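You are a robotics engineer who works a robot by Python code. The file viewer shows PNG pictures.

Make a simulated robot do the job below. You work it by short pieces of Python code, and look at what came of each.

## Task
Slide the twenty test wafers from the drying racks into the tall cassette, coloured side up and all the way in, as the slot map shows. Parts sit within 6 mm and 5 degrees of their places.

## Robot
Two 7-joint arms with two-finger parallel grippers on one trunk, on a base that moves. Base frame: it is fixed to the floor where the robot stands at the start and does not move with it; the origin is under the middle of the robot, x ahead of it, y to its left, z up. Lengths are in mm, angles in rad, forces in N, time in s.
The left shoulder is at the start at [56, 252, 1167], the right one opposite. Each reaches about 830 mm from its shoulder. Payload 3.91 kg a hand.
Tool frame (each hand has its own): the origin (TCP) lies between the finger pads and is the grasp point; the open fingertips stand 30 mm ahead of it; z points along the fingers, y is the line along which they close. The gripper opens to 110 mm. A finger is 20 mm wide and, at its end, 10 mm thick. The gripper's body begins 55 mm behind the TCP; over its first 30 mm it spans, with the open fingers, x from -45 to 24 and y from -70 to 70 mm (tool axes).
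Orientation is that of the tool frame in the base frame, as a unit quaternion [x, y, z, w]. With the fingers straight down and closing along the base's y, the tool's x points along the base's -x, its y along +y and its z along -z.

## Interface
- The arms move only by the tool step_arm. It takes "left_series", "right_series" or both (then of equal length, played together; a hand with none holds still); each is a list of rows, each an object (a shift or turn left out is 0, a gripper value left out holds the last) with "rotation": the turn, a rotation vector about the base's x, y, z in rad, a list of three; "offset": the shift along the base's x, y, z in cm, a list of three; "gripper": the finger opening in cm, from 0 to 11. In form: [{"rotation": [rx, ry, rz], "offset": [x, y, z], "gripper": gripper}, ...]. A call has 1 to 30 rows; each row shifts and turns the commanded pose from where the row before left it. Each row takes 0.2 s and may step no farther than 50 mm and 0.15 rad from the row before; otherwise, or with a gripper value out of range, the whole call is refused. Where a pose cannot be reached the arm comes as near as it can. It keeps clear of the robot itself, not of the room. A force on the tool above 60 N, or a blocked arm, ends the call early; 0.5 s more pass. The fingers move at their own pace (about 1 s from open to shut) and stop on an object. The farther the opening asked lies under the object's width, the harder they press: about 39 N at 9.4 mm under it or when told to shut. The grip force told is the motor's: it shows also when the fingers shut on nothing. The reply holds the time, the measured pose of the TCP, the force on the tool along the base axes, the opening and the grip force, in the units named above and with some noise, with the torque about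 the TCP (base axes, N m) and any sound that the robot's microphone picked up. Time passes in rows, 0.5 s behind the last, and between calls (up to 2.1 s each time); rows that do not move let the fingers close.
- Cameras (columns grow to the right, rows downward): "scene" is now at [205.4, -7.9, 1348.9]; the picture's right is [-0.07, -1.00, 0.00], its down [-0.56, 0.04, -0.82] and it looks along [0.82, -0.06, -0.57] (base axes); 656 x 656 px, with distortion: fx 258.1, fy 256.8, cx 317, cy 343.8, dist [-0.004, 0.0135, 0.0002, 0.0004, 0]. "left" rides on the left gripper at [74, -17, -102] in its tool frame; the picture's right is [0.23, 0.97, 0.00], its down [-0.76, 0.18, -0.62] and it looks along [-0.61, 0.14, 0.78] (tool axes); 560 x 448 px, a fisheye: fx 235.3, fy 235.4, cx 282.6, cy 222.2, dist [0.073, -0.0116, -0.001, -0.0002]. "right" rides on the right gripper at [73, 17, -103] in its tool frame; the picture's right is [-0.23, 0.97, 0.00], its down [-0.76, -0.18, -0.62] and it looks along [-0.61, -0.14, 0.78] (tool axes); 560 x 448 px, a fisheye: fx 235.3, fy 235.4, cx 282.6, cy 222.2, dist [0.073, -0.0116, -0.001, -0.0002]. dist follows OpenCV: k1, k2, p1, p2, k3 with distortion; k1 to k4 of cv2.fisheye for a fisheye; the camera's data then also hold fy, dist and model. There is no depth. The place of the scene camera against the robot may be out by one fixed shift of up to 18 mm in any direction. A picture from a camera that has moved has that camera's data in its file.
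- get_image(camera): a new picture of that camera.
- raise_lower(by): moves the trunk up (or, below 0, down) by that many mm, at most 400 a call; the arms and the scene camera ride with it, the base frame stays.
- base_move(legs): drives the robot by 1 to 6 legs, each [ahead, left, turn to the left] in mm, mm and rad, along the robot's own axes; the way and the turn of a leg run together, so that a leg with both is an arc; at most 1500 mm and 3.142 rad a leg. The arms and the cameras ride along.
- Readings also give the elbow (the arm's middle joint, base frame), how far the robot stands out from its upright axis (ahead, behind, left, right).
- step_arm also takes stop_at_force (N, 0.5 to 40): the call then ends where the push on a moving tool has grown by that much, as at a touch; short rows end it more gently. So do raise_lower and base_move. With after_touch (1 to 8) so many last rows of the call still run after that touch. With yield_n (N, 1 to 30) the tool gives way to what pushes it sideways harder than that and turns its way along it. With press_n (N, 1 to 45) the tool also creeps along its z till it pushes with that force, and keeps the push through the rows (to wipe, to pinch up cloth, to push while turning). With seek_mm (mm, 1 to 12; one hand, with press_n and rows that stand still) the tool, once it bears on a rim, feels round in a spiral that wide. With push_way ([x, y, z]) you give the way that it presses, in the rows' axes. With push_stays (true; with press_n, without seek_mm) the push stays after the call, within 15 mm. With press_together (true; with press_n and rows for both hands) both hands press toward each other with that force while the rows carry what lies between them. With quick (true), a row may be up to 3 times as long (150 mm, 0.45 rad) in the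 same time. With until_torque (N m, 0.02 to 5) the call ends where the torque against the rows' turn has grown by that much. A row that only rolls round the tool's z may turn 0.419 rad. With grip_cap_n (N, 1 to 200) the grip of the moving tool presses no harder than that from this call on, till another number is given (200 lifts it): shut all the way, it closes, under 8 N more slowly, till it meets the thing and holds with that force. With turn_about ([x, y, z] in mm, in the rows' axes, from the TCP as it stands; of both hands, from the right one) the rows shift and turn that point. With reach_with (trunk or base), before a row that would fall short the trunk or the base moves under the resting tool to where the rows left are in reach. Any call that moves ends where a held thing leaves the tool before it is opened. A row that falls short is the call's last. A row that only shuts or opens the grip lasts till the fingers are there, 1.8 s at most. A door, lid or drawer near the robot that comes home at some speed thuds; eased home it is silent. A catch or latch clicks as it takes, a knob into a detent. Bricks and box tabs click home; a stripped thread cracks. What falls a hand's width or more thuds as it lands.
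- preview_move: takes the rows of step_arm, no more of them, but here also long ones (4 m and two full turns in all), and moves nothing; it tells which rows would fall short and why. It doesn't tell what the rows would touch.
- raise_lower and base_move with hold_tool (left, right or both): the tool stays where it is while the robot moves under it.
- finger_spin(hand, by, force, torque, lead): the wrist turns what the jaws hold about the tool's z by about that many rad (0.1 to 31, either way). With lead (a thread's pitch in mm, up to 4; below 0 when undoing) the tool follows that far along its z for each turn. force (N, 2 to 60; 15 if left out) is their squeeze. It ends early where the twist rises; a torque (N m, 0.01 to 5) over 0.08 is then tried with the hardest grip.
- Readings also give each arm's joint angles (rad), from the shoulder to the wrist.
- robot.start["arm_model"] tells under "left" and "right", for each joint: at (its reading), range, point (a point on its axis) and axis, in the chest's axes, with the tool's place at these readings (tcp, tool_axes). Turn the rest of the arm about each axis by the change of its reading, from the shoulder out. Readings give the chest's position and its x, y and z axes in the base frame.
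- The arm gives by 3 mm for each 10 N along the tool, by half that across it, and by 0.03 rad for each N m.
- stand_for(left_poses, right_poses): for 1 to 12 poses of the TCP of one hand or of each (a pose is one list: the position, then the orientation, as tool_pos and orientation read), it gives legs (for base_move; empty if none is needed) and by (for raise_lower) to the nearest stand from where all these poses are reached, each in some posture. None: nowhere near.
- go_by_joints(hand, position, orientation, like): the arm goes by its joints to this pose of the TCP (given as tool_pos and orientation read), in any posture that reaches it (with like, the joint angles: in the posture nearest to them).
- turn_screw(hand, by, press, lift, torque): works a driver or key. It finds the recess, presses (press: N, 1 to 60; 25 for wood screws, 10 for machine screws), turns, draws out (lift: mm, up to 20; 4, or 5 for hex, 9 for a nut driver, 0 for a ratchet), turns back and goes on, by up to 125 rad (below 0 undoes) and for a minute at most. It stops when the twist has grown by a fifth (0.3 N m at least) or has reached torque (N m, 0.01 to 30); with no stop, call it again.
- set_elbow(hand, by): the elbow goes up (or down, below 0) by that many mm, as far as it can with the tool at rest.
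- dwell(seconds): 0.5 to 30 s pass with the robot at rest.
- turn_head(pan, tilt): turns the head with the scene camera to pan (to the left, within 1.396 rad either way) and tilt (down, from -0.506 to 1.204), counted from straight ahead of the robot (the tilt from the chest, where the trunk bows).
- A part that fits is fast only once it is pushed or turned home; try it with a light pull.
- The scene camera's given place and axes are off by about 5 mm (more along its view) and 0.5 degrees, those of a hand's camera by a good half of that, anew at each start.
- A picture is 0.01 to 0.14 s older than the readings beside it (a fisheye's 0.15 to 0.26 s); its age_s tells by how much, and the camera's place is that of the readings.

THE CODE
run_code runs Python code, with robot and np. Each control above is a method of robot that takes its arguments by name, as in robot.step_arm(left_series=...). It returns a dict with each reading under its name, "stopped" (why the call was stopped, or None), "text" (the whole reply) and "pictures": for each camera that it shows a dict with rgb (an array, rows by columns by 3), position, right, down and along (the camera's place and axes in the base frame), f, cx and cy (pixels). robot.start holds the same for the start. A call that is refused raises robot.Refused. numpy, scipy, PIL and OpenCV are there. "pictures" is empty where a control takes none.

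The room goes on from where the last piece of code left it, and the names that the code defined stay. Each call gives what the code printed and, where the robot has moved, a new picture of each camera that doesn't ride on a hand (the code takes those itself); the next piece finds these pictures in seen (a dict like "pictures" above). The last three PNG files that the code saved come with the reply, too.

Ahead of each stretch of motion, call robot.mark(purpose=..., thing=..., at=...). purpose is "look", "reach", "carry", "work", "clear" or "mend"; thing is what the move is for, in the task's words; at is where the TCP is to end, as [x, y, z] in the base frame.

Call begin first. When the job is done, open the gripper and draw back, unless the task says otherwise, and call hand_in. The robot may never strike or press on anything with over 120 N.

Request:
begin()

```text
The code runs in /workdir/runs/start0.
clock: 0.0
left_tool_pos: [398.9, 166.9, 1373.3]
left_orientation: [-0.001, 1.0, 0.0, 0.0]
left_force: [0.1, 0.3, 0.5]
left_moment: [-0.01, -0.01, -0.01]
left_gripper_width: 110.2
left_grip_force: 0.0
left_joint angles: [2.93, 0.492, -1.712, 1.382, -0.775, 2.011, -2.128]
left_elbow: [240.2, 383.1, 1414.0]
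right_tool_pos: [342.2, -129.1, 1325.9]
right_orientation: [-0.001, 1.0, -0.001, 0.001]
right_force: [0.1, 0.2, 0.1]
right_moment: [0.02, 0.01, 0.02]
right_gripper_width: 110.1
right_grip_force: 0.0
right_joint angles: [2.683, 0.525, -1.319, 1.703, -0.822, 2.011, -1.707]
right_elbow: [280.3, -393.4, 1367.2]
trunk travel left (down, up): [-428.0, 87.0]
robot x, y, heading: [3.5, 1.1, 0.001]
stands out: [450.0, 280.0, 456.0, 465.0]
chest position: [38.7, -1.0, 1175.1]
chest axes: [[0.9155, 0.0, -0.4024], [0.0, 1.0, 0.0], [0.4024, 0.0, 0.9155]]
head pan, tilt: [-0.075, 0.602]
at 0 s; pictures: scene
```

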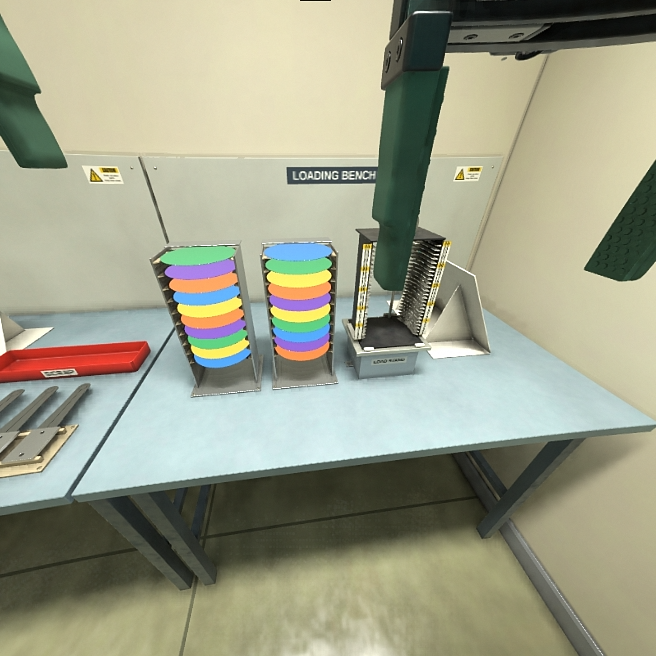

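```python
from PIL import Image
import cv2, json
print(robot.start.keys())
for k,v in robot.start.items():
    if k not in('pictures',): print(k, v)
P={}
for c in ['scene','left','right']:
    r=robot.get_image(camera=c)
    print(r.keys())
    p=r['pictures'][c]; P[c]=p
    print({k:v for k,v in p.items() if k!='rgb'})
    Image.fromarray(p['rgb']).resize((p['rgb'].shape[1]*2,p['rgb'].shape[0]*2),Image.LANCZOS).save(f'{c}.png')
```

```text
dict_keys(['stopped', 'text', 'clock', 'left_tool_pos', 'left_orientation', 'left_force', 'left_moment', 'left_gripper_width', 'left_grip_force', 'left_joint angles', 'left_elbow', 'right_tool_pos', 'right_orientation', 'right_force', 'right_moment', 'right_gripper_width', 'right_grip_force', 'right_joint angles', 'right_elbow', 'trunk travel left (down, up)', 'robot x, y, heading', 'stands out', 'chest position', 'chest axes', 'head pan, tilt', 'pictures', 'arm_model'])
stopped None
text clock: 0.0
left_tool_pos: [398.9, 166.9, 1373.3]
left_orientation: [-0.001, 1.0, 0.0, 0.0]
left_force: [0.1, 0.3, 0.5]
left_moment: [-0.01, -0.01, -0.01]
left_gripper_width: 110.2
left_grip_force: 0.0
left_joint angles: [2.93, 0.492, -1.712, 1.382, -0.775, 2.011, -2.128]
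left_elbow: [240.2, 383.1, 1414.0]
right_tool_pos: [342.2, -129.1, 1325.9]
right_orientation: [-0.001, 1.0, -0.001, 0.001]
right_force: [0.1, 0.2, 0.1]
right_moment: [0.02, 0.01, 0.02]
right_gripper_width: 110.1
right_grip_force: 0.0
right_joint angles: [2.683, 0.525, -1.319, 1.703, -0.822, 2.011, -1.707]
right_elbow: [280.3, -393.4, 1367.2]
trunk travel left (down, up): [-428.0, 87.0]
robot x, y, heading: [3.5, 1.1, 0.001]
stands out: [450.0, 280.0, 456.0, 465.0]
chest position: [38.7, -1.0, 1175.1]
chest axes: [[0.9155, 0.0, -0.4024], [0.0, 1.0, 0.0], [0.4024, 0.0, 0.9155]]
head pan, tilt: [-0.075, 0.602]
clock 0.0
left_tool_pos [398.9, 166.9, 1373.3]
left_orientation [-0.001, 1.0, 0.0, 0.0]
left_force [0.1, 0.3, 0.5]
left_moment [-0.01, -0.01, -0.01]
left_gripper_width 110.2
left_grip_force 0.0
left_joint angles [2.93, 0.492, -1.712, 1.382, -0.775, 2.011, -2.128]
left_elbow [240.2, 383.1, 1414.0]
right_tool_pos [342.2, -129.1, 1325.9]
right_orientation [-0.001, 1.0, -0.001, 0.001]
right_force [0.1, 0.2, 0.1]
right_moment [0.02, 0.01, 0.02]
right_gripper_width 110.1
right_grip_force 0.0
right_joint angles [2.683, 0.525, -1.319, 1.703, -0.822, 2.011, -1.707]
right_elbow [280.3, -393.4, 1367.2]
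trunk travel left (down, up) [-428.0, 87.0]
robot x, y, heading [3.5, 1.1, 0.001]
stands out [450.0, 280.0, 456.0, 465.0]
chest position [38.7, -1.0, 1175.1]
chest axes [[0.9155, 0.0, -0.4024], [0.0, 1.0, 0.0], [0.4024, 0.0, 0.9155]]
head pan, tilt [-0.075, 0.602]
arm_model {'left': {'at': [2.93023, 0.49201, -1.71199, 1.38248, -0.7758, 2.00992, -2.12686], 'range': [[-1.15192, 2.96706], [-0.40143, 2.56563], [-2.56563, 2.56563], [0.03491, 2.51327], [-2.86234, 2.86234], [-2.00713, 2.00713], [-3.00197, 3.00197]], 'point': [[20.0, 182.0, 0.0], [20.0, 252.0, 0.0], [38.5, 299.2, 86.0], [88.6, 383.1, 299.6], [118.9, 326.3, 379.8], [174.5, 165.7, 501.3], [196.7, 165.7, 450.9]], 'axis': [[0.0, -1.0, 0.0], [-0.9777, 0.0, 0.2098], [-0.1849, -0.4725, -0.8617], [0.9541, 0.124, -0.2728], [-0.2662, 0.7687, -0.5816], [0.7774, 0.528, 0.3419], [-0.4026, 0.0, 0.9154]], 'slides': [False, False, False, False, False, False, False], 'tcp': [251.0, 165.7, 327.4], 'tool_axes': [[-0.9154, -0.0002, -0.4026], [-0.0002, 1.0, -0.0001], [0.4026, 0.0, -0.9154]]}, 'right': {'at': [2.6824, 0.52569, -1.31877, 1.70309, -0.82135, 2.00992, -1.70746], 'range': [[-1.15192, 2.96706], [-0.40143, 2.56563], [-2.56563, 2.56563], [0.03491, 2.51327], [-2.86234, 2.86234], [-2.00713, 2.00713], [-3.00197, 3.00197]], 'point': [[20.0, -182.0, 0.0], [20.0, -252.0, 0.0], [58.3, -302.1, 77.4], [147.3, -393.9, 274.4], [152.9, -317.3, 342.8], [140.7, -130.0, 434.5], [162.9, -130.0, 384.2]], 'axis': [[0.0, -1.0, 0.0], [0.8964, 0.0, -0.4432], [0.3834, -0.5018, 0.7754], [-0.9236, -0.2157, 0.317], [-0.0587, 0.8965, 0.4391], [-0.9066, 0.1363, -0.3994], [0.4032, 0.0003, -0.9151]], 'slides': [False, False, False, False, False, False, False], 'tcp': [217.3, -130.0, 260.7], 'tool_axes': [[-0.9151, 0.0, -0.4032], [-0.0001, 1.0, 0.0003],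 [0.4032, 0.0003, -0.9151]]}}
dict_keys(['stopped', 'text', 'taken', 'pictures'])
{'position': array([ 205.4,   -7.9, 1348.9]), 'right': array([-0.0747, -0.9972,  0.    ]), 'down': array([-0.5648,  0.0423, -0.8242]), 'along': array([ 0.8219, -0.0616, -0.5663]), 'f': 258.1, 'cx': 317.0, 'cy': 343.8, 'fy': 256.8, 'dist': array([-0.004 ,  0.0135,  0.0002,  0.0004,  0.    ]), 'model': 'radial', 'age_s': 0.018}
dict_keys(['stopped', 'text', 'taken', 'pictures'])
{'position': array([ 326.4,  148.7, 1476.4]), 'right': array([-0.227 ,  0.9739, -0.0014]), 'down': array([0.7611, 0.1783, 0.6236]), 'along': array([ 0.6076,  0.1405, -0.7817]), 'f': 235.3, 'cx': 282.6, 'cy': 222.2, 'fy': 235.4, 'dist': array([ 0.073 , -0.0116, -0.001 , -0.0002]), 'model': 'fisheye', 'age_s': 0.241}
dict_keys(['stopped', 'text', 'taken', 'pictures'])
{'position': array([ 268. , -113.4, 1429. ]), 'right': array([2.283e-01, 9.736e-01, 3.000e-04]), 'down': array([ 0.7609, -0.1786,  0.6237]), 'along': array([ 0.6074, -0.1422, -0.7815]), 'f': 235.3, 'cx': 282.6, 'cy': 222.2, 'fy': 235.4, 'dist': array([ 0.073 , -0.0116, -0.001 , -0.0002]), 'model': 'fisheye', 'age_s': 0.233}
at 0 s; pictures: scene.png, left.png, right.png
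```

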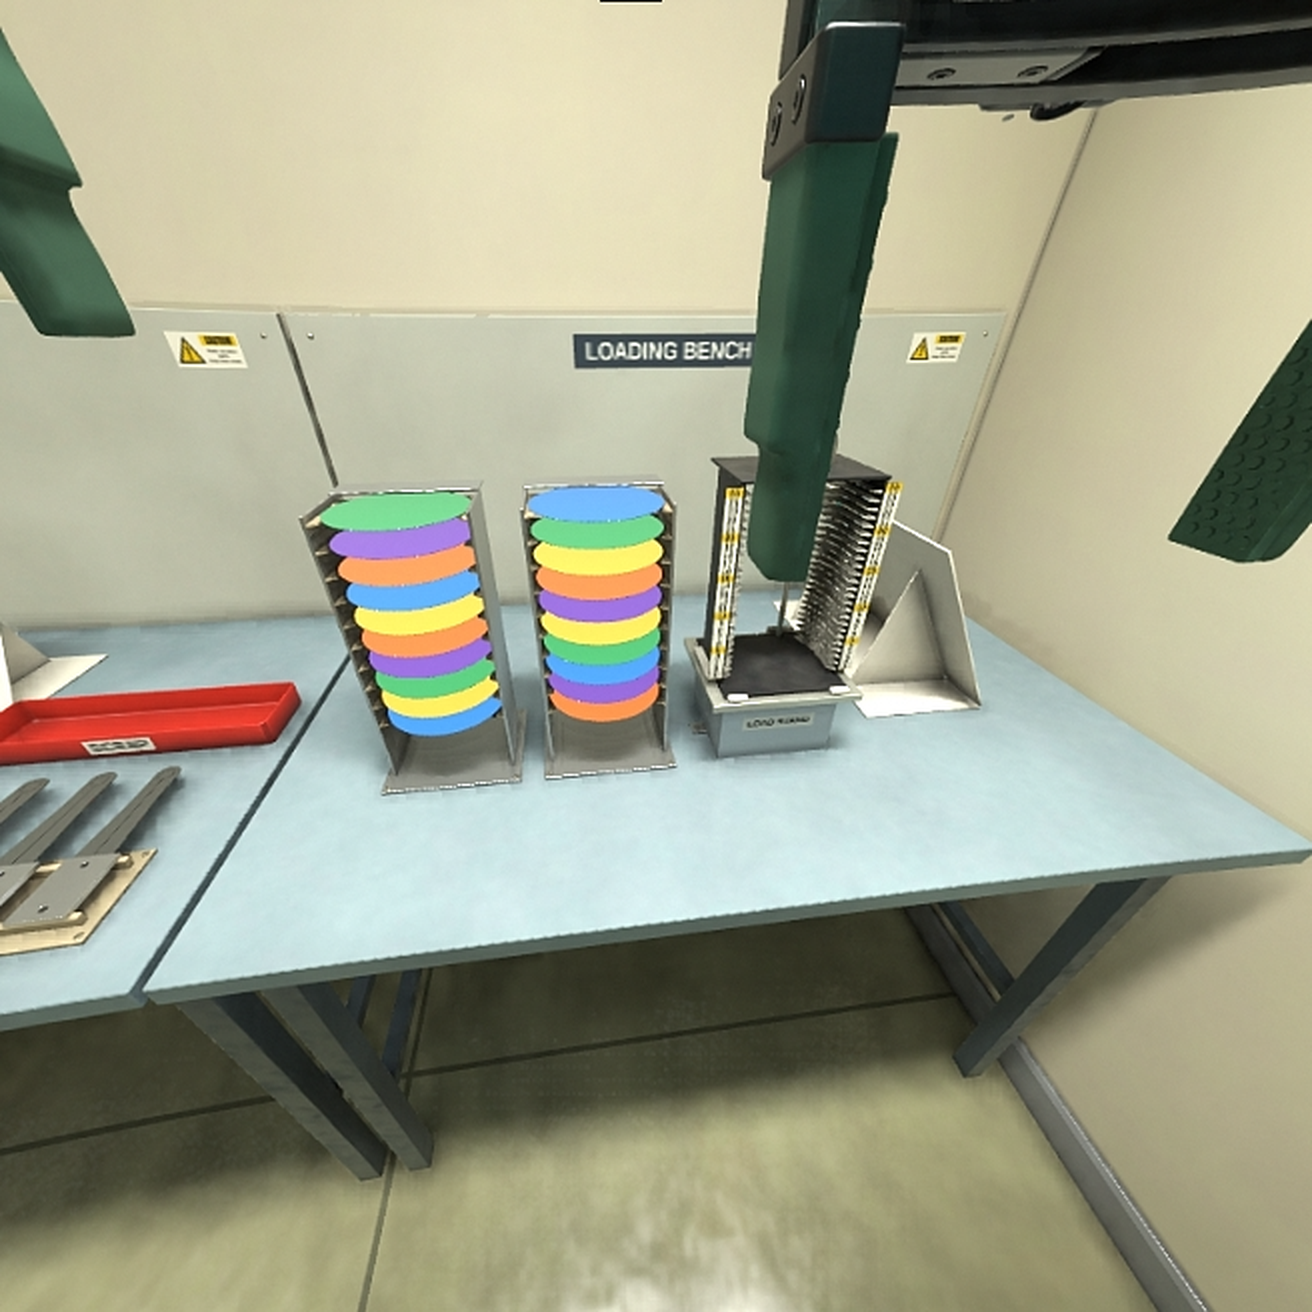

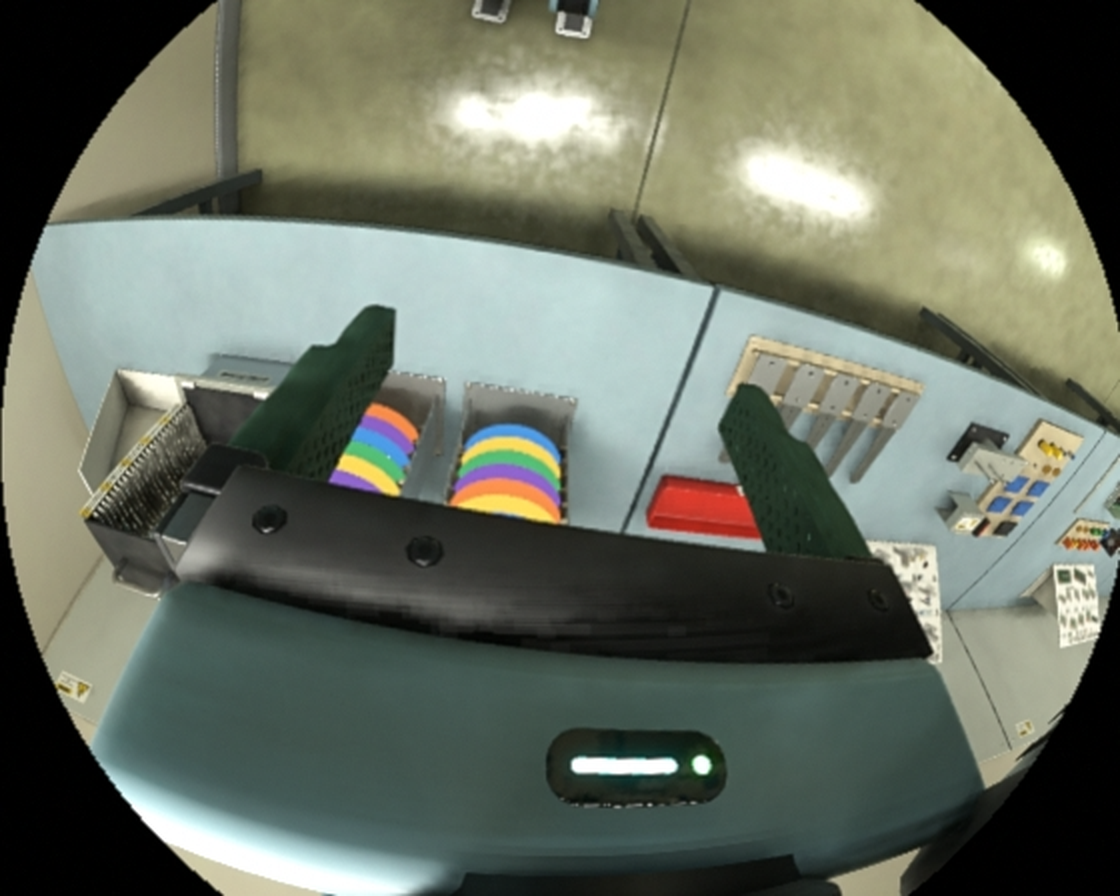

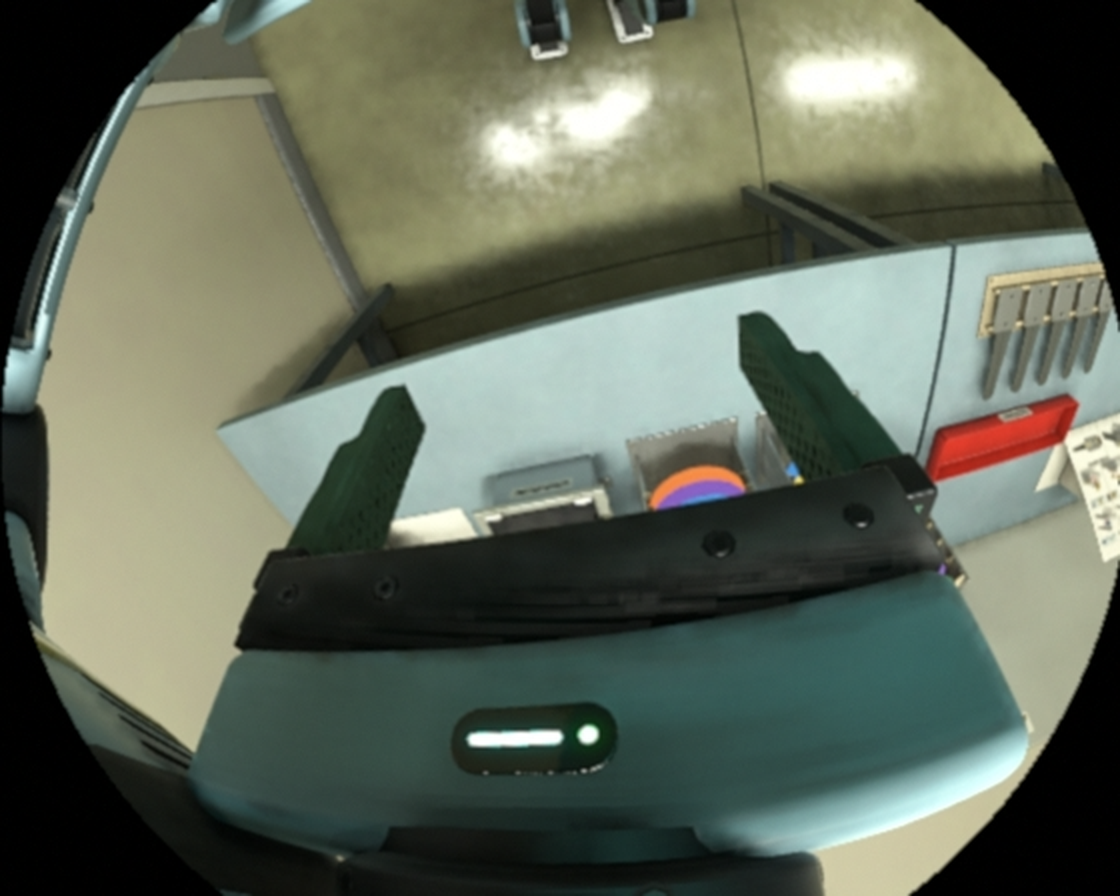

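```python
def crop(p,box,s,name):
    im=Image.fromarray(p['rgb'] if isinstance(p,dict) else p).crop(box)
    im=im.resize((int(im.width*s),int(im.height*s)),Image.BICUBIC); im.save(name)
crop(P['scene'],(330,210,510,400),7,'a.png')
crop(P['scene'],(140,225,350,410),6,'b.png')
crop(P['left'],(20,160,200,320),7,'c.png')
```

```text
at 0 s; pictures: a.png, b.png, c.png
```

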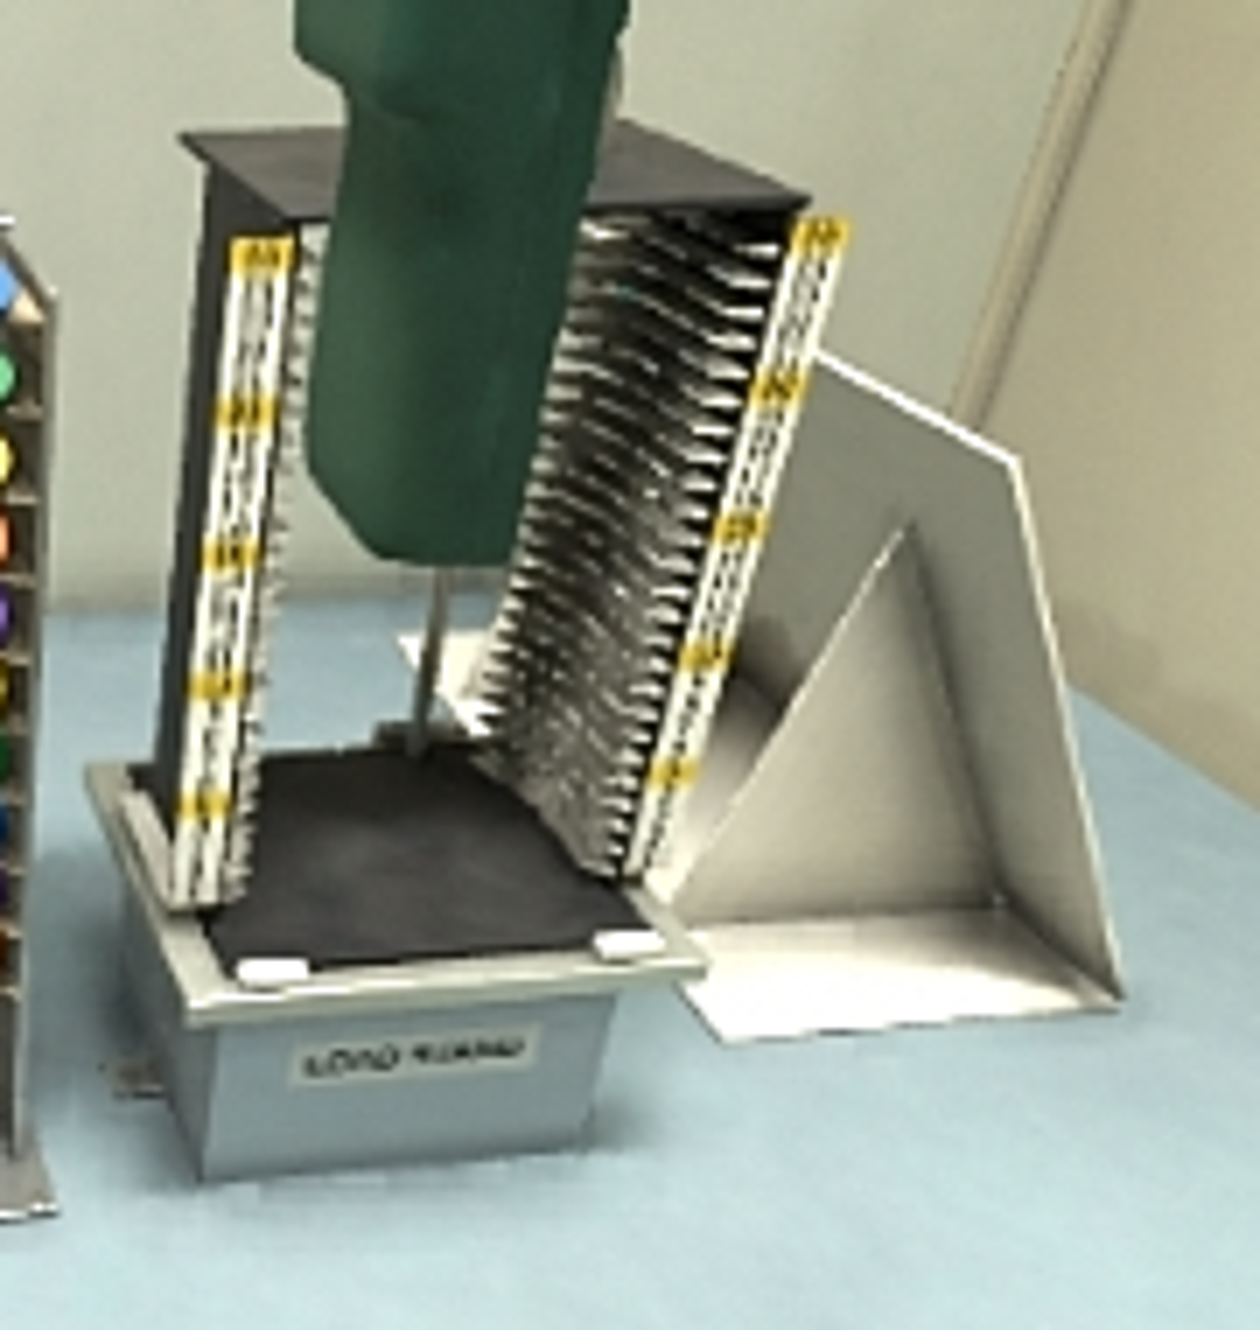

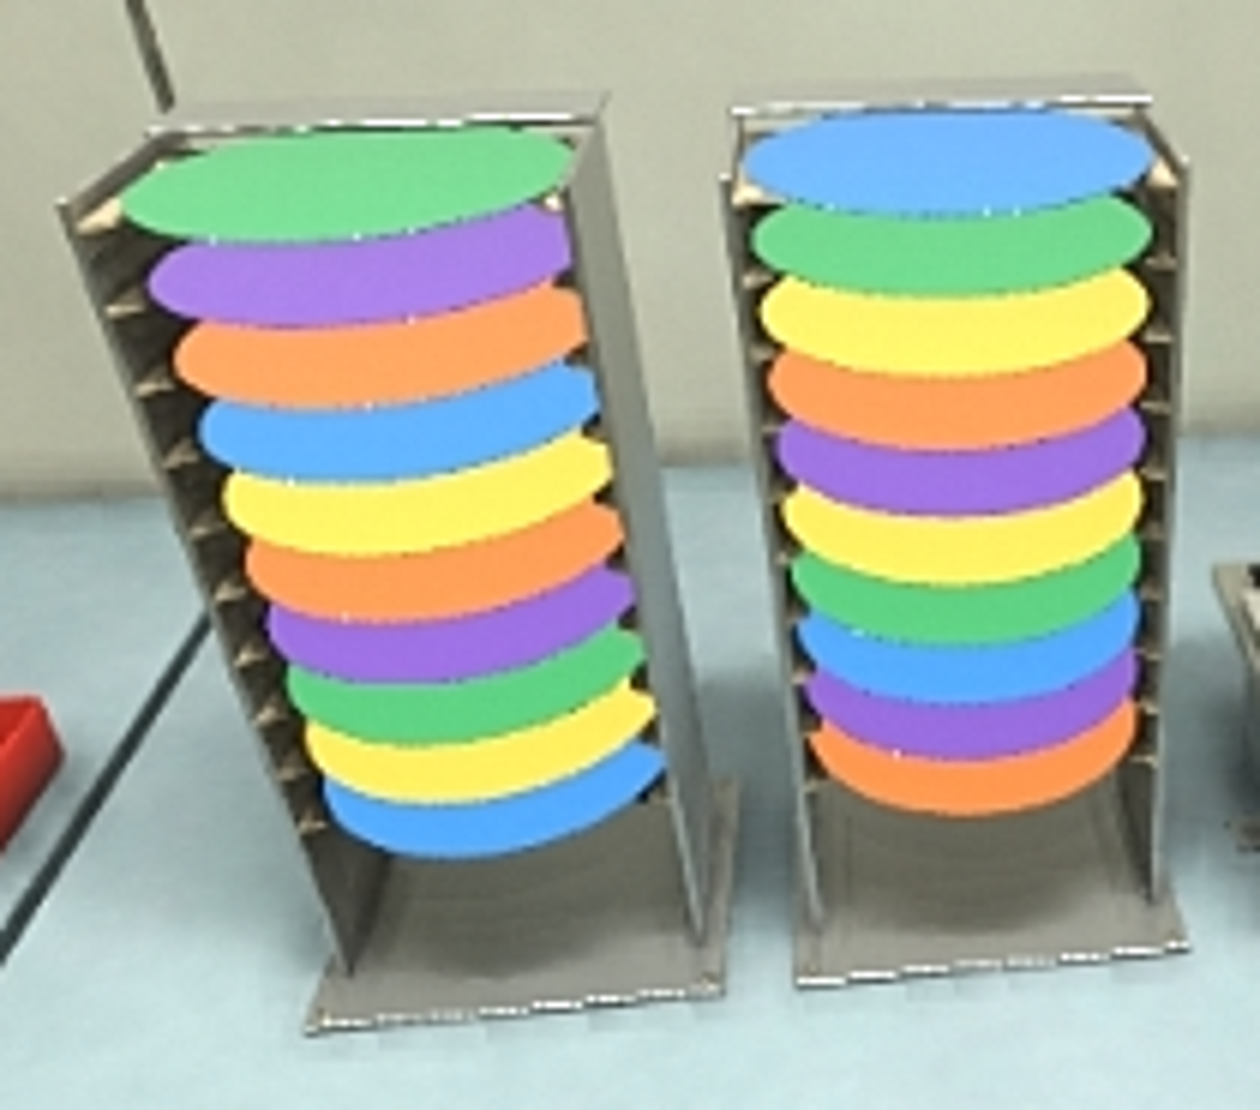

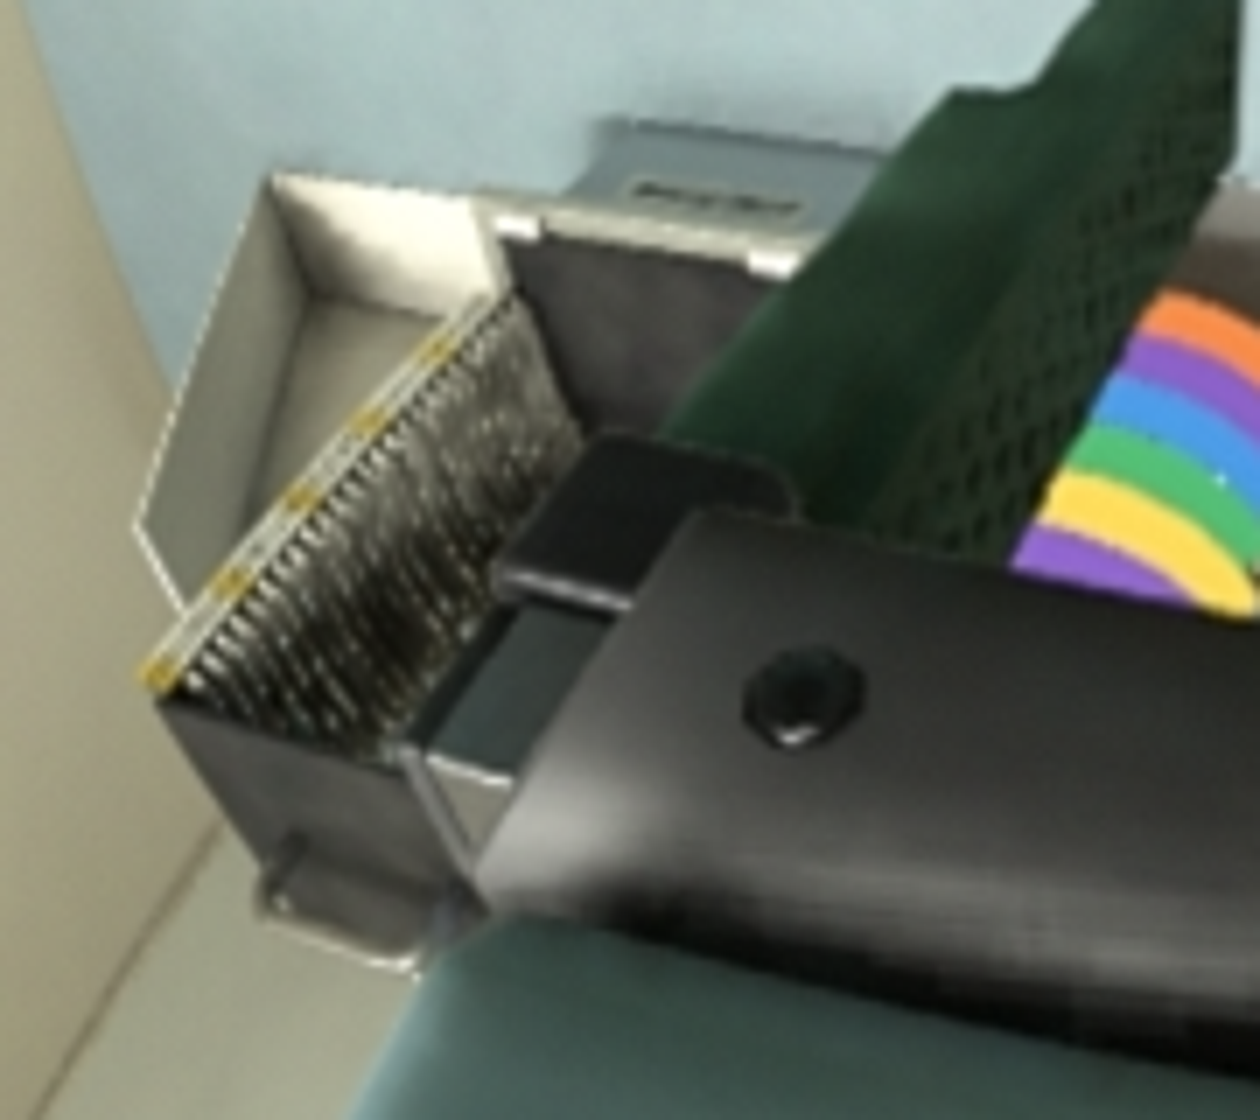

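```python
from scipy.spatial.transform import Rotation as Rot
from scipy.optimize import least_squares
np.set_printoptions(precision=3,suppress=True,linewidth=160)
def camR(p):
    R=np.stack([p['right'],p['down'],p['along']],1).astype(float)
    U,_,Vt=np.linalg.svd(R); return U@Vt
def Kmat(p): return np.array([[p['f'],0,p['cx']],[0,p.get('fy',p['f']),p['cy']],[0,0,1.]])
def proj_c(p,Xc):
    Xc=np.atleast_2d(Xc).astype(float)
    d=np.asarray(p['dist'],float)
    if p['model']=='fisheye':
        r=np.hypot(Xc[:,0],Xc[:,1]); th=np.arctan2(r,Xc[:,2])
        td=th*(1+d[0]*th**2+d[1]*th**4+d[2]*th**6+d[3]*th**8)
        s=td/np.maximum(r,1e-9)
        x=Xc[:,0]*s;y=Xc[:,1]*s
    else:
        a=Xc[:,0]/Xc[:,2];b=Xc[:,1]/Xc[:,2];r2=a*a+b*b
        k=1+d[0]*r2+d[1]*r2**2+d[4]*r2**3
        x=a*k+2*d[2]*a*b+d[3]*(r2+2*a*a); y=b*k+d[2]*(r2+2*b*b)+2*d[3]*a*b
    return np.stack([p['f']*x+p['cx'],p['fy']*y+p['cy']],1)
def proj(p,X):
    X=np.atleast_2d(X).astype(float)
    return proj_c(p,(X-p['position'])@camR(p))
def ray_c(p,uv):
    uv=np.atleast_2d(uv).astype(float)
    d=np.asarray(p['dist'],float)
    x=(uv[:,0]-p['cx'])/p['f'];y=(uv[:,1]-p['cy'])/p['fy']
    if p['model']=='fisheye':
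        td=np.hypot(x,y); th=td.copy()
        for i in range(20):
            f=th*(1+d[0]*th**2+d[1]*th**4+d[2]*th**6+d[3]*th**8)-td
            th-=f/(1+3*d[0]*th**2+5*d[1]*th**4+7*d[2]*th**6+9*d[3]*th**8)
        s=np.sin(th)/np.maximum(td,1e-9)
        return np.stack([x*s,y*s,np.cos(th)],1)
    u=cv2.undistortPoints(uv.reshape(-1,1,2),Kmat(p),d).reshape(-1,2)
    v=np.c_[u,np.ones(len(u))]; return v/np.linalg.norm(v,axis=1)[:,None]
def ray(p,uv): return ray_c(p,uv)@camR(p).T
def tri(obs):
    A=np.zeros((3,3));b=np.zeros(3)
    for p,uv in obs:
        d=ray(p,uv)[0];M=np.eye(3)-np.outer(d,d);A+=M;b+=M@p['position']
    X=np.linalg.solve(A,b)
    return X,[ (proj(p,X)[0]-uv).round(1) for p,uv in obs]
def hit(p,uv,ax,val):
    d=ray(p,uv);t=(val-p['position'][ax])/d[:,ax]
    return p['position']+d*t[:,None]
S,L,Rr=P['scene'],P['left'],P['right']
print('table corner',tri([(S,(73,495)),(L,(358,143.5)),(Rr,(476,122.5))]))
print('rackA base FL',tri([(S,(191,396)),(L,(288.5,199))]))
print('rackA base FR',tri([(S,(260.5,389.5)),(L,(233,191))]))
print('rackB base FL',tri([(S,(272.5,388.5)),(L,(222.5,189)),(Rr,(369,208.5))]))
print('rackB base FR',tri([(S,(338,382.5)),(Rr,(313.5,220))]))
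print('stand corner',tri([(S,(490.5,352.5)),(L,(58.5,185))]))
print('stand top',tri([(S,(475,275.5)),(L,(39.5,235))]))
print('cassette top FR',tri([(S,(445.5,238.5)),(L,(42.5,260))]))
```

```text
table corner (array([485.137, 410.089, 847.639]), [array([ 9.9, -5.9]), array([ 2.3, -1. ]), array([ 1.3, -1.7])])
rackA base FL (array([681.939, 258.019, 890.323]), [array([ 3.8, -3.6]), array([ 3.1, -2.5])])
rackA base FR (array([695.925,  93.121, 885.037]), [array([ 2.8, -3.1]), array([ 2.8, -2.1])])
rackB base FL (array([712.199,  58.404, 866.426]), [array([ 5.4, -1.9]), array([ 2.5, -0.7]), array([ 2.3, -0.7])])
rackB base FR (array([ 767.393, -118.143,  812.006]), [array([1.7, 1.3]), array([1.6, 1. ])])
stand corner (array([ 799.243, -586.825,  885.4  ]), [array([ 1.8, -1.4]), array([ 1.5, -0.6])])
stand top (array([ 788.642, -441.116, 1134.99 ]), [array([ 2.1, -2. ]), array([ 1.8, -0.8])])
cassette top FR (array([ 748.85 , -318.483, 1231.011]), [array([ 2.1, -2.3]), array([ 1.9, -0.9])])
at 0 s; pictures: none, as the robot has not moved
```

```python
print('LR table corner',tri([(L,(358,143.5)),(Rr,(476,122.5))]))
print('LR rackB FL',tri([(L,(222.5,189)),(Rr,(369,208.5))]))
for z in (830,850,870):
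    print(z)
    print(' table corners',hit(S,[(73,495),(655,425),(488,311),(300,464)],2,z))
    print(' R table corner',hit(Rr,[(109,214),(476,122.5)],2,z))
    print(' racks',hit(S,[(191,396),(260.5,389.5),(272.5,388.5),(338,382.5)],2,z))
    print(' racks L',hit(L,[(288.5,199),(233,191),(222.5,189)],2,z))
    print(' stand',hit(S,[(490.5,352.5),(433,358),(387,301)],2,z), hit(L,[(58.5,185)],2,z))
    print(' load stand',hit(S,[(359,379),(414,374)],2,z))
print('wall floor',hit(S,[(500,545),(590,655)],2,0), hit(L,[(119,80),(119,10)],2,0),hit(Rr,[(137,48),(180,140)],2,0))
```

```text
LR table corner (array([489.241, 403.639, 849.767]), [array([ 0., -0.]), array([-0.,  0.])])
LR rackB FL (array([715.503,  51.249, 865.604]), [array([ 0.2, -0.4]), array([-0. ,  0.4])])
830
 table corners [[ 485.503  435.644  830.   ]
 [ 557.104 -839.82   830.   ]
 [1155.756 -825.458  830.   ]
 [ 511.95     5.177  830.   ]]
 R table corner [[ 548.868 -839.032  830.   ]
 [ 496.789  421.284  830.   ]]
 racks [[ 731.147  299.056  830.   ]
 [ 742.258  111.702  830.   ]
 [ 743.764   78.203  830.   ]
 [ 754.489 -110.347  830.   ]]
 racks L [[730.064 261.645 830.   ]
 [739.958  79.836 830.   ]
 [739.7    45.099 830.   ]]
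 stand [[ 862.79  -644.875  830.   ]
 [ 847.487 -438.119  830.   ]
 [1289.061 -418.107  830.   ]] [[ 848.307 -666.85   830.   ]]
 load stand [[ 764.812 -174.455  830.   ]
 [ 774.527 -345.35   830.   ]]
850
 table corners [[ 474.707  418.548  850.   ]
 [ 543.548 -807.755  850.   ]
 [1119.127 -793.947  850.   ]
 [ 500.135    4.673  850.   ]]
 R table corner [[ 539.491 -814.804  850.   ]
 [ 489.15   403.432  850.   ]]
 racks [[ 710.883  287.225  850.   ]
 [ 721.566  107.092  850.   ]
 [ 723.014   74.884  850.   ]
 [ 733.326 -106.399  850.   ]]
 racks L [[717.575 258.151 850.   ]
 [727.163  81.967 850.   ]
 [726.912  48.305 850.   ]]
 stand [[ 837.452 -620.324  850.   ]
 [ 822.739 -421.537  850.   ]
 [1247.293 -402.296  850.   ]] [[ 832.159 -641.616  850.   ]]
 load stand [[ 743.25  -168.035  850.   ]
 [ 752.591 -332.344  850.   ]]
870
 table corners [[ 463.911  401.453  870.   ]
 [ 529.993 -775.691  870.   ]
 [1082.497 -762.436  870.   ]
 [ 488.319    4.169  870.   ]]
 R table corner [[ 530.113 -790.576  870.   ]
 [ 481.511  385.579  870.   ]]
 racks [[ 690.619  275.394  870.   ]
 [ 700.874  102.482  870.   ]
 [ 702.263   71.566  870.   ]
 [ 712.162 -102.45   870.   ]]
 racks L [[705.085 254.656 870.   ]
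 [714.367  84.097 870.   ]
 [714.124  51.51  870.   ]]
 stand [[ 812.114 -595.773  870.   ]
 [ 797.991 -404.956  870.   ]
 [1205.525 -386.486  870.   ]] [[ 816.011 -616.383  870.   ]]
 load stand [[ 721.689 -161.616  870.   ]
 [ 730.655 -319.337  870.   ]]
wall floor [[ 578.177 -822.173    0.   ]
 [ 298.502 -908.181    0.   ]] [[ 572.833 -879.024    0.   ]
 [ 119.15  -904.581    0.   ]] [[ -82.406 -904.099    0.   ]
 [ 560.974 -866.526    0.   ]]
at 0 s; pictures: none, as the robot has not moved
```

```python
AM=robot.start['arm_model']
def fk_chest(hand,q,pts=False):
    m=AM[hand];R=np.eye(3);t=np.zeros(3);out=[]
    for i in range(7):
        a=np.array(m['axis'][i]);a/=np.linalg.norm(a);p=np.array(m['point'][i])
        out.append(R@p+t)
        Ri=Rot.from_rotvec(a*(q[i]-m['at'][i])).as_matrix()
        t=t+R@(p-Ri@p);R=R@Ri
    T=np.array(m['tool_axes']).T
    pos=R@np.array(m['tcp'])+t
    return (pos,R@T,np.array(out)) if pts else (pos,R@T)
def fk(hand,q,cp,cR,pts=False):
    p,R,o=fk_chest(hand,q,True)
    return (cp+cR@p,cR@R,cp+o@cR.T) if pts else (cp+cR@p,cR@R)
st=robot.start
cp0=np.array(st['chest position']);cR0=np.array(st['chest axes']).T
for h in('left','right'):
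    print(fk(h,st[h+'_joint angles'],cp0,cR0,True))
def ik(hand,pos,R,cp,cR,q0,w=0.5,margin=0.03):
    lo,hi=np.array(AM[hand]['range']).T;lo=lo+margin;hi=hi-margin
    q0=np.clip(q0,lo+1e-4,hi-1e-4)
    def f(q):
        p,Rq=fk(hand,q,cp,cR)
        return np.r_[p-pos,300*Rot.from_matrix(Rq@R.T).as_rotvec(),w*(q-q0)]
    r=least_squares(f,q0,bounds=(lo,hi),max_nfev=60)
    return r.x,np.linalg.norm(r.fun[:6])
def toolR(z,xhint):
    z=np.array(z,float);z/=np.linalg.norm(z);x=np.array(xhint,float);x-=z*(x@z);x/=np.linalg.norm(x)
    return np.stack([x,np.cross(z,x),z],1)
# working orientation candidates
yaw=0.055
ex=np.array([np.cos(yaw),np.sin(yaw),0]);ey=np.array([-np.sin(yaw),np.cos(yaw),0]);ez=np.array([0,0,1.])
def pose(p,R): return list(map(float,p))+list(map(float,Rot.from_matrix(R).as_quat()))
for sgn in(1,-1):
    R=toolR(ex,sgn*ey)
    pts=[(730,175,940),(730,175,1200),(560,175,940),(560,175,1200),(560,-260,950),(560,-260,1230),(760,-250,950),(760,-250,1230)]
    print(sgn,robot.stand_for(right_poses=[pose(p,R) for p in pts]))
    print(sgn,'left',robot.stand_for(left_poses=[pose(p,R) for p in pts]))
```

```text
(array([ 400.128,  164.833, 1373.84 ]), array([[-1.   ,  0.001, -0.001],
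       [ 0.001,  1.   ,  0.   ],
       [ 0.001,  0.   , -1.   ]]), array([[  57.01 ,  181.   , 1167.052],
       [  57.01 ,  251.   , 1167.052],
       [ 108.57 ,  298.199, 1238.329],
       [ 240.43 ,  382.097, 1413.69 ],
       [ 300.47 ,  325.337, 1474.93 ],
       [ 400.328,  164.799, 1563.829],
       [ 400.297,  164.809, 1508.754]]))
(array([ 342.515, -131.01 , 1326.411]), array([[-1.   ,  0.   ,  0.002],
       [ 0.   ,  1.   , -0.001],
       [-0.002, -0.001, -1.   ]]), array([[  57.01 , -183.   , 1167.052],
       [  57.01 , -253.   , 1167.052],
       [ 123.213, -303.04 , 1222.562],
       [ 283.932, -394.69 , 1367.234],
       [ 316.528, -318.047, 1427.575],
       [ 342.154, -130.691, 1516.348],
       [ 342.287, -130.783, 1461.366]]))
1 {'stopped': None, 'text': 'legs: [[0.0, 75.0, 0.0], [0.0, 0.0, 0.524]]\nby: 0.0', 'legs': [[0.0, 75.0, 0.0], [0.0, 0.0, 0.524]], 'by': 0.0, 'pictures': {}}
1 left {'stopped': None, 'text': 'legs: [[75.0, -300.0, 0.0]]\nby: -100.0', 'legs': [[75.0, -300.0, 0.0]], 'by': -100.0, 'pictures': {}}
-1 {'stopped': None, 'text': 'legs: [[75.0, 150.0, 0.0]]\nby: -100.0', 'legs': [[75.0, 150.0, 0.0]], 'by': -100.0, 'pictures': {}}
-1 left {'stopped': None, 'text': 'legs: [[75.0, -300.0, 0.0]]\nby: -100.0', 'legs': [[75.0, -300.0, 0.0]], 'by': -100.0, 'pictures': {}}
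at 0 s; pictures: scene
```

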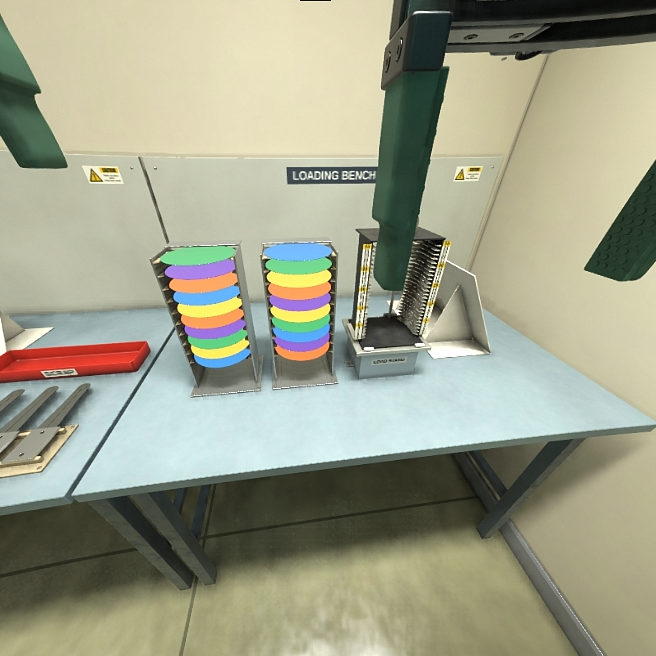

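```python
for x in (700,720,740):
    print(x,hit(S,[(297.5,260.8),(299,299.5),(300,360.5),(197,265),(217,368)],0,x))
    print(' cassette labels',hit(S,[(367,246.5),(365.5,269),(363,289.5),(361,308),(359.5,325),(447.5,243.5),(441,265.5),(436,285.5),(430.5,304),(426,320.5)],0,x+60))
print(tri([(S,(447.5,243.5)),(L,(42.5,256.5))]))
print(tri([(S,(426,320.5)),(L,(82.5,210))]))
```

```text
700 [[ 700.      -7.822 1202.109]
 [ 700.      -7.528 1122.015]
 [ 700.      -3.607  960.814]
 [ 700.     179.076 1198.477]
 [ 700.     196.145  949.545]]
 cassette labels [[ 760.    -154.919 1211.03 ]
 [ 760.    -156.928 1162.865]
 [ 760.    -156.264 1114.625]
 [ 760.    -156.234 1066.935]
 [ 760.    -157.071 1019.121]
 [ 760.    -329.042 1213.85 ]
 [ 760.    -328.131 1166.538]
 [ 760.    -329.383 1119.227]
 [ 760.    -328.389 1071.43 ]
 [ 760.    -328.481 1024.999]]
720 [[ 720.      -7.819 1196.173]
 [ 720.      -7.513 1112.841]
 [ 720.      -3.433  945.121]
 [ 720.     186.637 1192.394]
 [ 720.     204.396  933.396]]
 cassette labels [[ 780.    -160.22  1206.058]
 [ 780.    -162.302 1156.156]
 [ 780.    -161.614 1106.176]
 [ 780.    -161.584 1056.767]
 [ 780.    -162.45  1007.229]
 [ 780.    -340.623 1208.98 ]
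 [ 780.    -339.68  1159.961]
 [ 780.    -340.976 1110.945]
 [ 780.    -339.946 1061.424]
 [ 780.    -340.042 1013.318]]
740 [[ 740.      -7.816 1190.237]
 [ 740.      -7.498 1103.666]
 [ 740.      -3.26   929.428]
 [ 740.     194.197 1186.311]
 [ 740.     212.647  917.248]]
 cassette labels [[ 800.    -165.522 1201.086]
 [ 800.    -167.676 1149.448]
 [ 800.    -166.965 1097.728]
 [ 800.    -166.933 1046.599]
 [ 800.    -167.83   995.336]
 [ 800.    -352.204 1204.11 ]
 [ 800.    -351.228 1153.385]
 [ 800.    -352.569 1102.663]
 [ 800.    -351.503 1051.418]
 [ 800.    -351.602 1001.638]]
(array([ 749.175, -326.281, 1221.345]), [array([ 2.3, -2.5]), array([ 2.1, -1. ])])
(array([ 747.82 , -325.319, 1037.844]), [array([ 2.1, -2.1]), array([ 2.1, -1.1])])
at 0 s; pictures: none, as the robot has not moved
```

```python
rng=np.random.default_rng(0)
def test(hand,sgn,shift,qinit=None):
    R=toolR(ex,sgn*ey);cp=cp0+np.array(shift)
    lo,hi=np.array(AM[hand]['range']).T
    sols=[]
    for k in range(25):
        q,e=ik(hand,np.array([600,-30,1080.]),R,cp,cR0,rng.uniform(lo,hi),w=0.01)
        if e<1: sols.append((q,fk(hand,q,cp,cR0,True)[2][3]))
    return sols
for sgn in(1,-1):
    print(sgn)
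    for q,el in sorted(test('left',sgn,(75,-300,0)),key=lambda s:s[1][2]): print(q.round(2),el.round(0))
```

```text
1
[ 0.57  0.12 -0.03  2.39 -0.07 -0.98 -1.41] [212. -11. 845.]
[ 0.57  0.21 -0.07  2.39 -0.11 -0.99 -1.29] [213.  17. 850.]
[ 0.61 -0.32  0.2   2.39  0.1  -0.99 -1.98] [ 222. -149.  861.]
[ 0.62 -0.37  0.23  2.39  0.12 -0.99 -2.04] [ 224. -163.  867.]
[ 0.62 -0.37  0.23  2.39  0.12 -0.99 -2.04] [ 224. -163.  867.]
[ 0.6   0.43 -0.19  2.39 -0.19 -1.02 -1.02] [218.  84. 873.]
[ 0.65  0.6  -0.31  2.39 -0.24 -1.06 -0.8 ] [226. 133. 903.]
[ 1.01  1.01 -0.81  2.39 -0.31 -1.2  -0.26] [ 259.  221. 1017.]
[ 1.39  1.12 -1.24  2.39 -0.32 -1.28 -0.03] [ 278.  239. 1080.]
[ 1.47  1.13 -1.34  2.39 -0.32 -1.29  0.  ] [ 281.  240. 1091.]
[ 1.94  1.13 -1.85  2.39 -0.3  -1.35  0.21] [ 300.  239. 1150.]
[ 2.18  1.08 -2.13  2.39 -0.29 -1.39  0.34] [ 312.  232. 1187.]
-1
[ 0.57 -0.1   0.08  2.39  0.01 -0.97  1.45] [214. -81. 845.]
[ 0.62 -0.36  0.22  2.39  0.12 -0.99  1.11] [ 223. -160.  866.]
[ 0.83  0.88 -0.57  2.39 -0.3  -1.15  2.69] [245. 197. 971.]
[ 0.95  0.98 -0.73  2.39  2.83  1.19 -0.31] [ 255.  215. 1004.]
[ 0.98  0.99 -0.77  2.39  2.83  1.2  -0.29] [ 257.  219. 1011.]
[ 1.02  1.01 -0.82  2.39 -0.31 -1.21  2.89] [ 260.  222. 1019.]
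[ 1.03  1.02 -0.83  2.39  2.83  1.21 -0.24] [ 260.  223. 1022.]
[ 1.15  1.07 -0.97  2.39  2.82  1.23 -0.16] [ 267.  231. 1043.]
[ 1.79  1.14 -1.69  2.39  2.83  1.33  0.14] [ 294.  241. 1131.]
[ 1.82  1.14 -1.72  2.39  2.83  1.34  0.16] [ 295.  241. 1135.]
[ 1.84  1.14 -1.75  2.39 -0.31 -1.34 -2.97] [ 296.  241. 1138.]
[ 1.9   1.13 -1.82  2.39 -0.31 -1.35 -2.95] [ 299.  240. 1146.]
at 0 s; pictures: none, as the robot has not moved
```

```python
def show(r,keys=None):
    print(r['text'])
robot.mark(purpose='reach',thing='stand in front of the tall cassette',at=[399,-83,1373])
r=robot.base_move(legs=[[0,-250,0]])
show(r)
P1={c:robot.get_image(camera=c)['pictures'][c] for c in('scene','left','right')}
for c in P1: crop(P1[c],(0,0,P1[c]['rgb'].shape[1],P1[c]['rgb'].shape[0]),2,c+'.png')
```

```text
clock: 2.9
left_tool_pos: [398.9, -82.3, 1373.4]
left_orientation: [0.002, 1.0, -0.001, -0.001]
left_force: [0.0, 0.3, 0.2]
left_moment: [-0.02, 0.01, -0.02]
left_gripper_width: 110.2
left_grip_force: 0.2
left_joint angles: [2.93, 0.492, -1.712, 1.382, -0.777, 2.011, -2.128]
left_elbow: [240.6, 134.6, 1414.9]
right_tool_pos: [341.1, -377.5, 1326.8]
right_orientation: [0.002, 1.0, -0.001, 0.001]
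right_force: [0.4, 0.8, 0.2]
right_moment: [-0.01, 0.03, -0.01]
right_gripper_width: 110.1
right_grip_force: 0.1
right_joint angles: [2.683, 0.525, -1.319, 1.703, -0.822, 2.011, -1.707]
right_elbow: [277.8, -643.1, 1366.2]
trunk travel left (down, up): [-428.0, 87.0]
robot x, y, heading: [1.3, -247.5, -0.005]
stands out: [450.0, 280.0, 457.0, 464.0]
chest position: [36.7, -246.8, 1175.8]
chest axes: [[0.9155, -0.0039, -0.4024], [0.004, 1.0, -0.0007], [0.4024, -0.001, 0.9155]]
head pan, tilt: [-0.075, 0.602]
at 3 s; pictures: scene, scene.png, left.png, right.png
```

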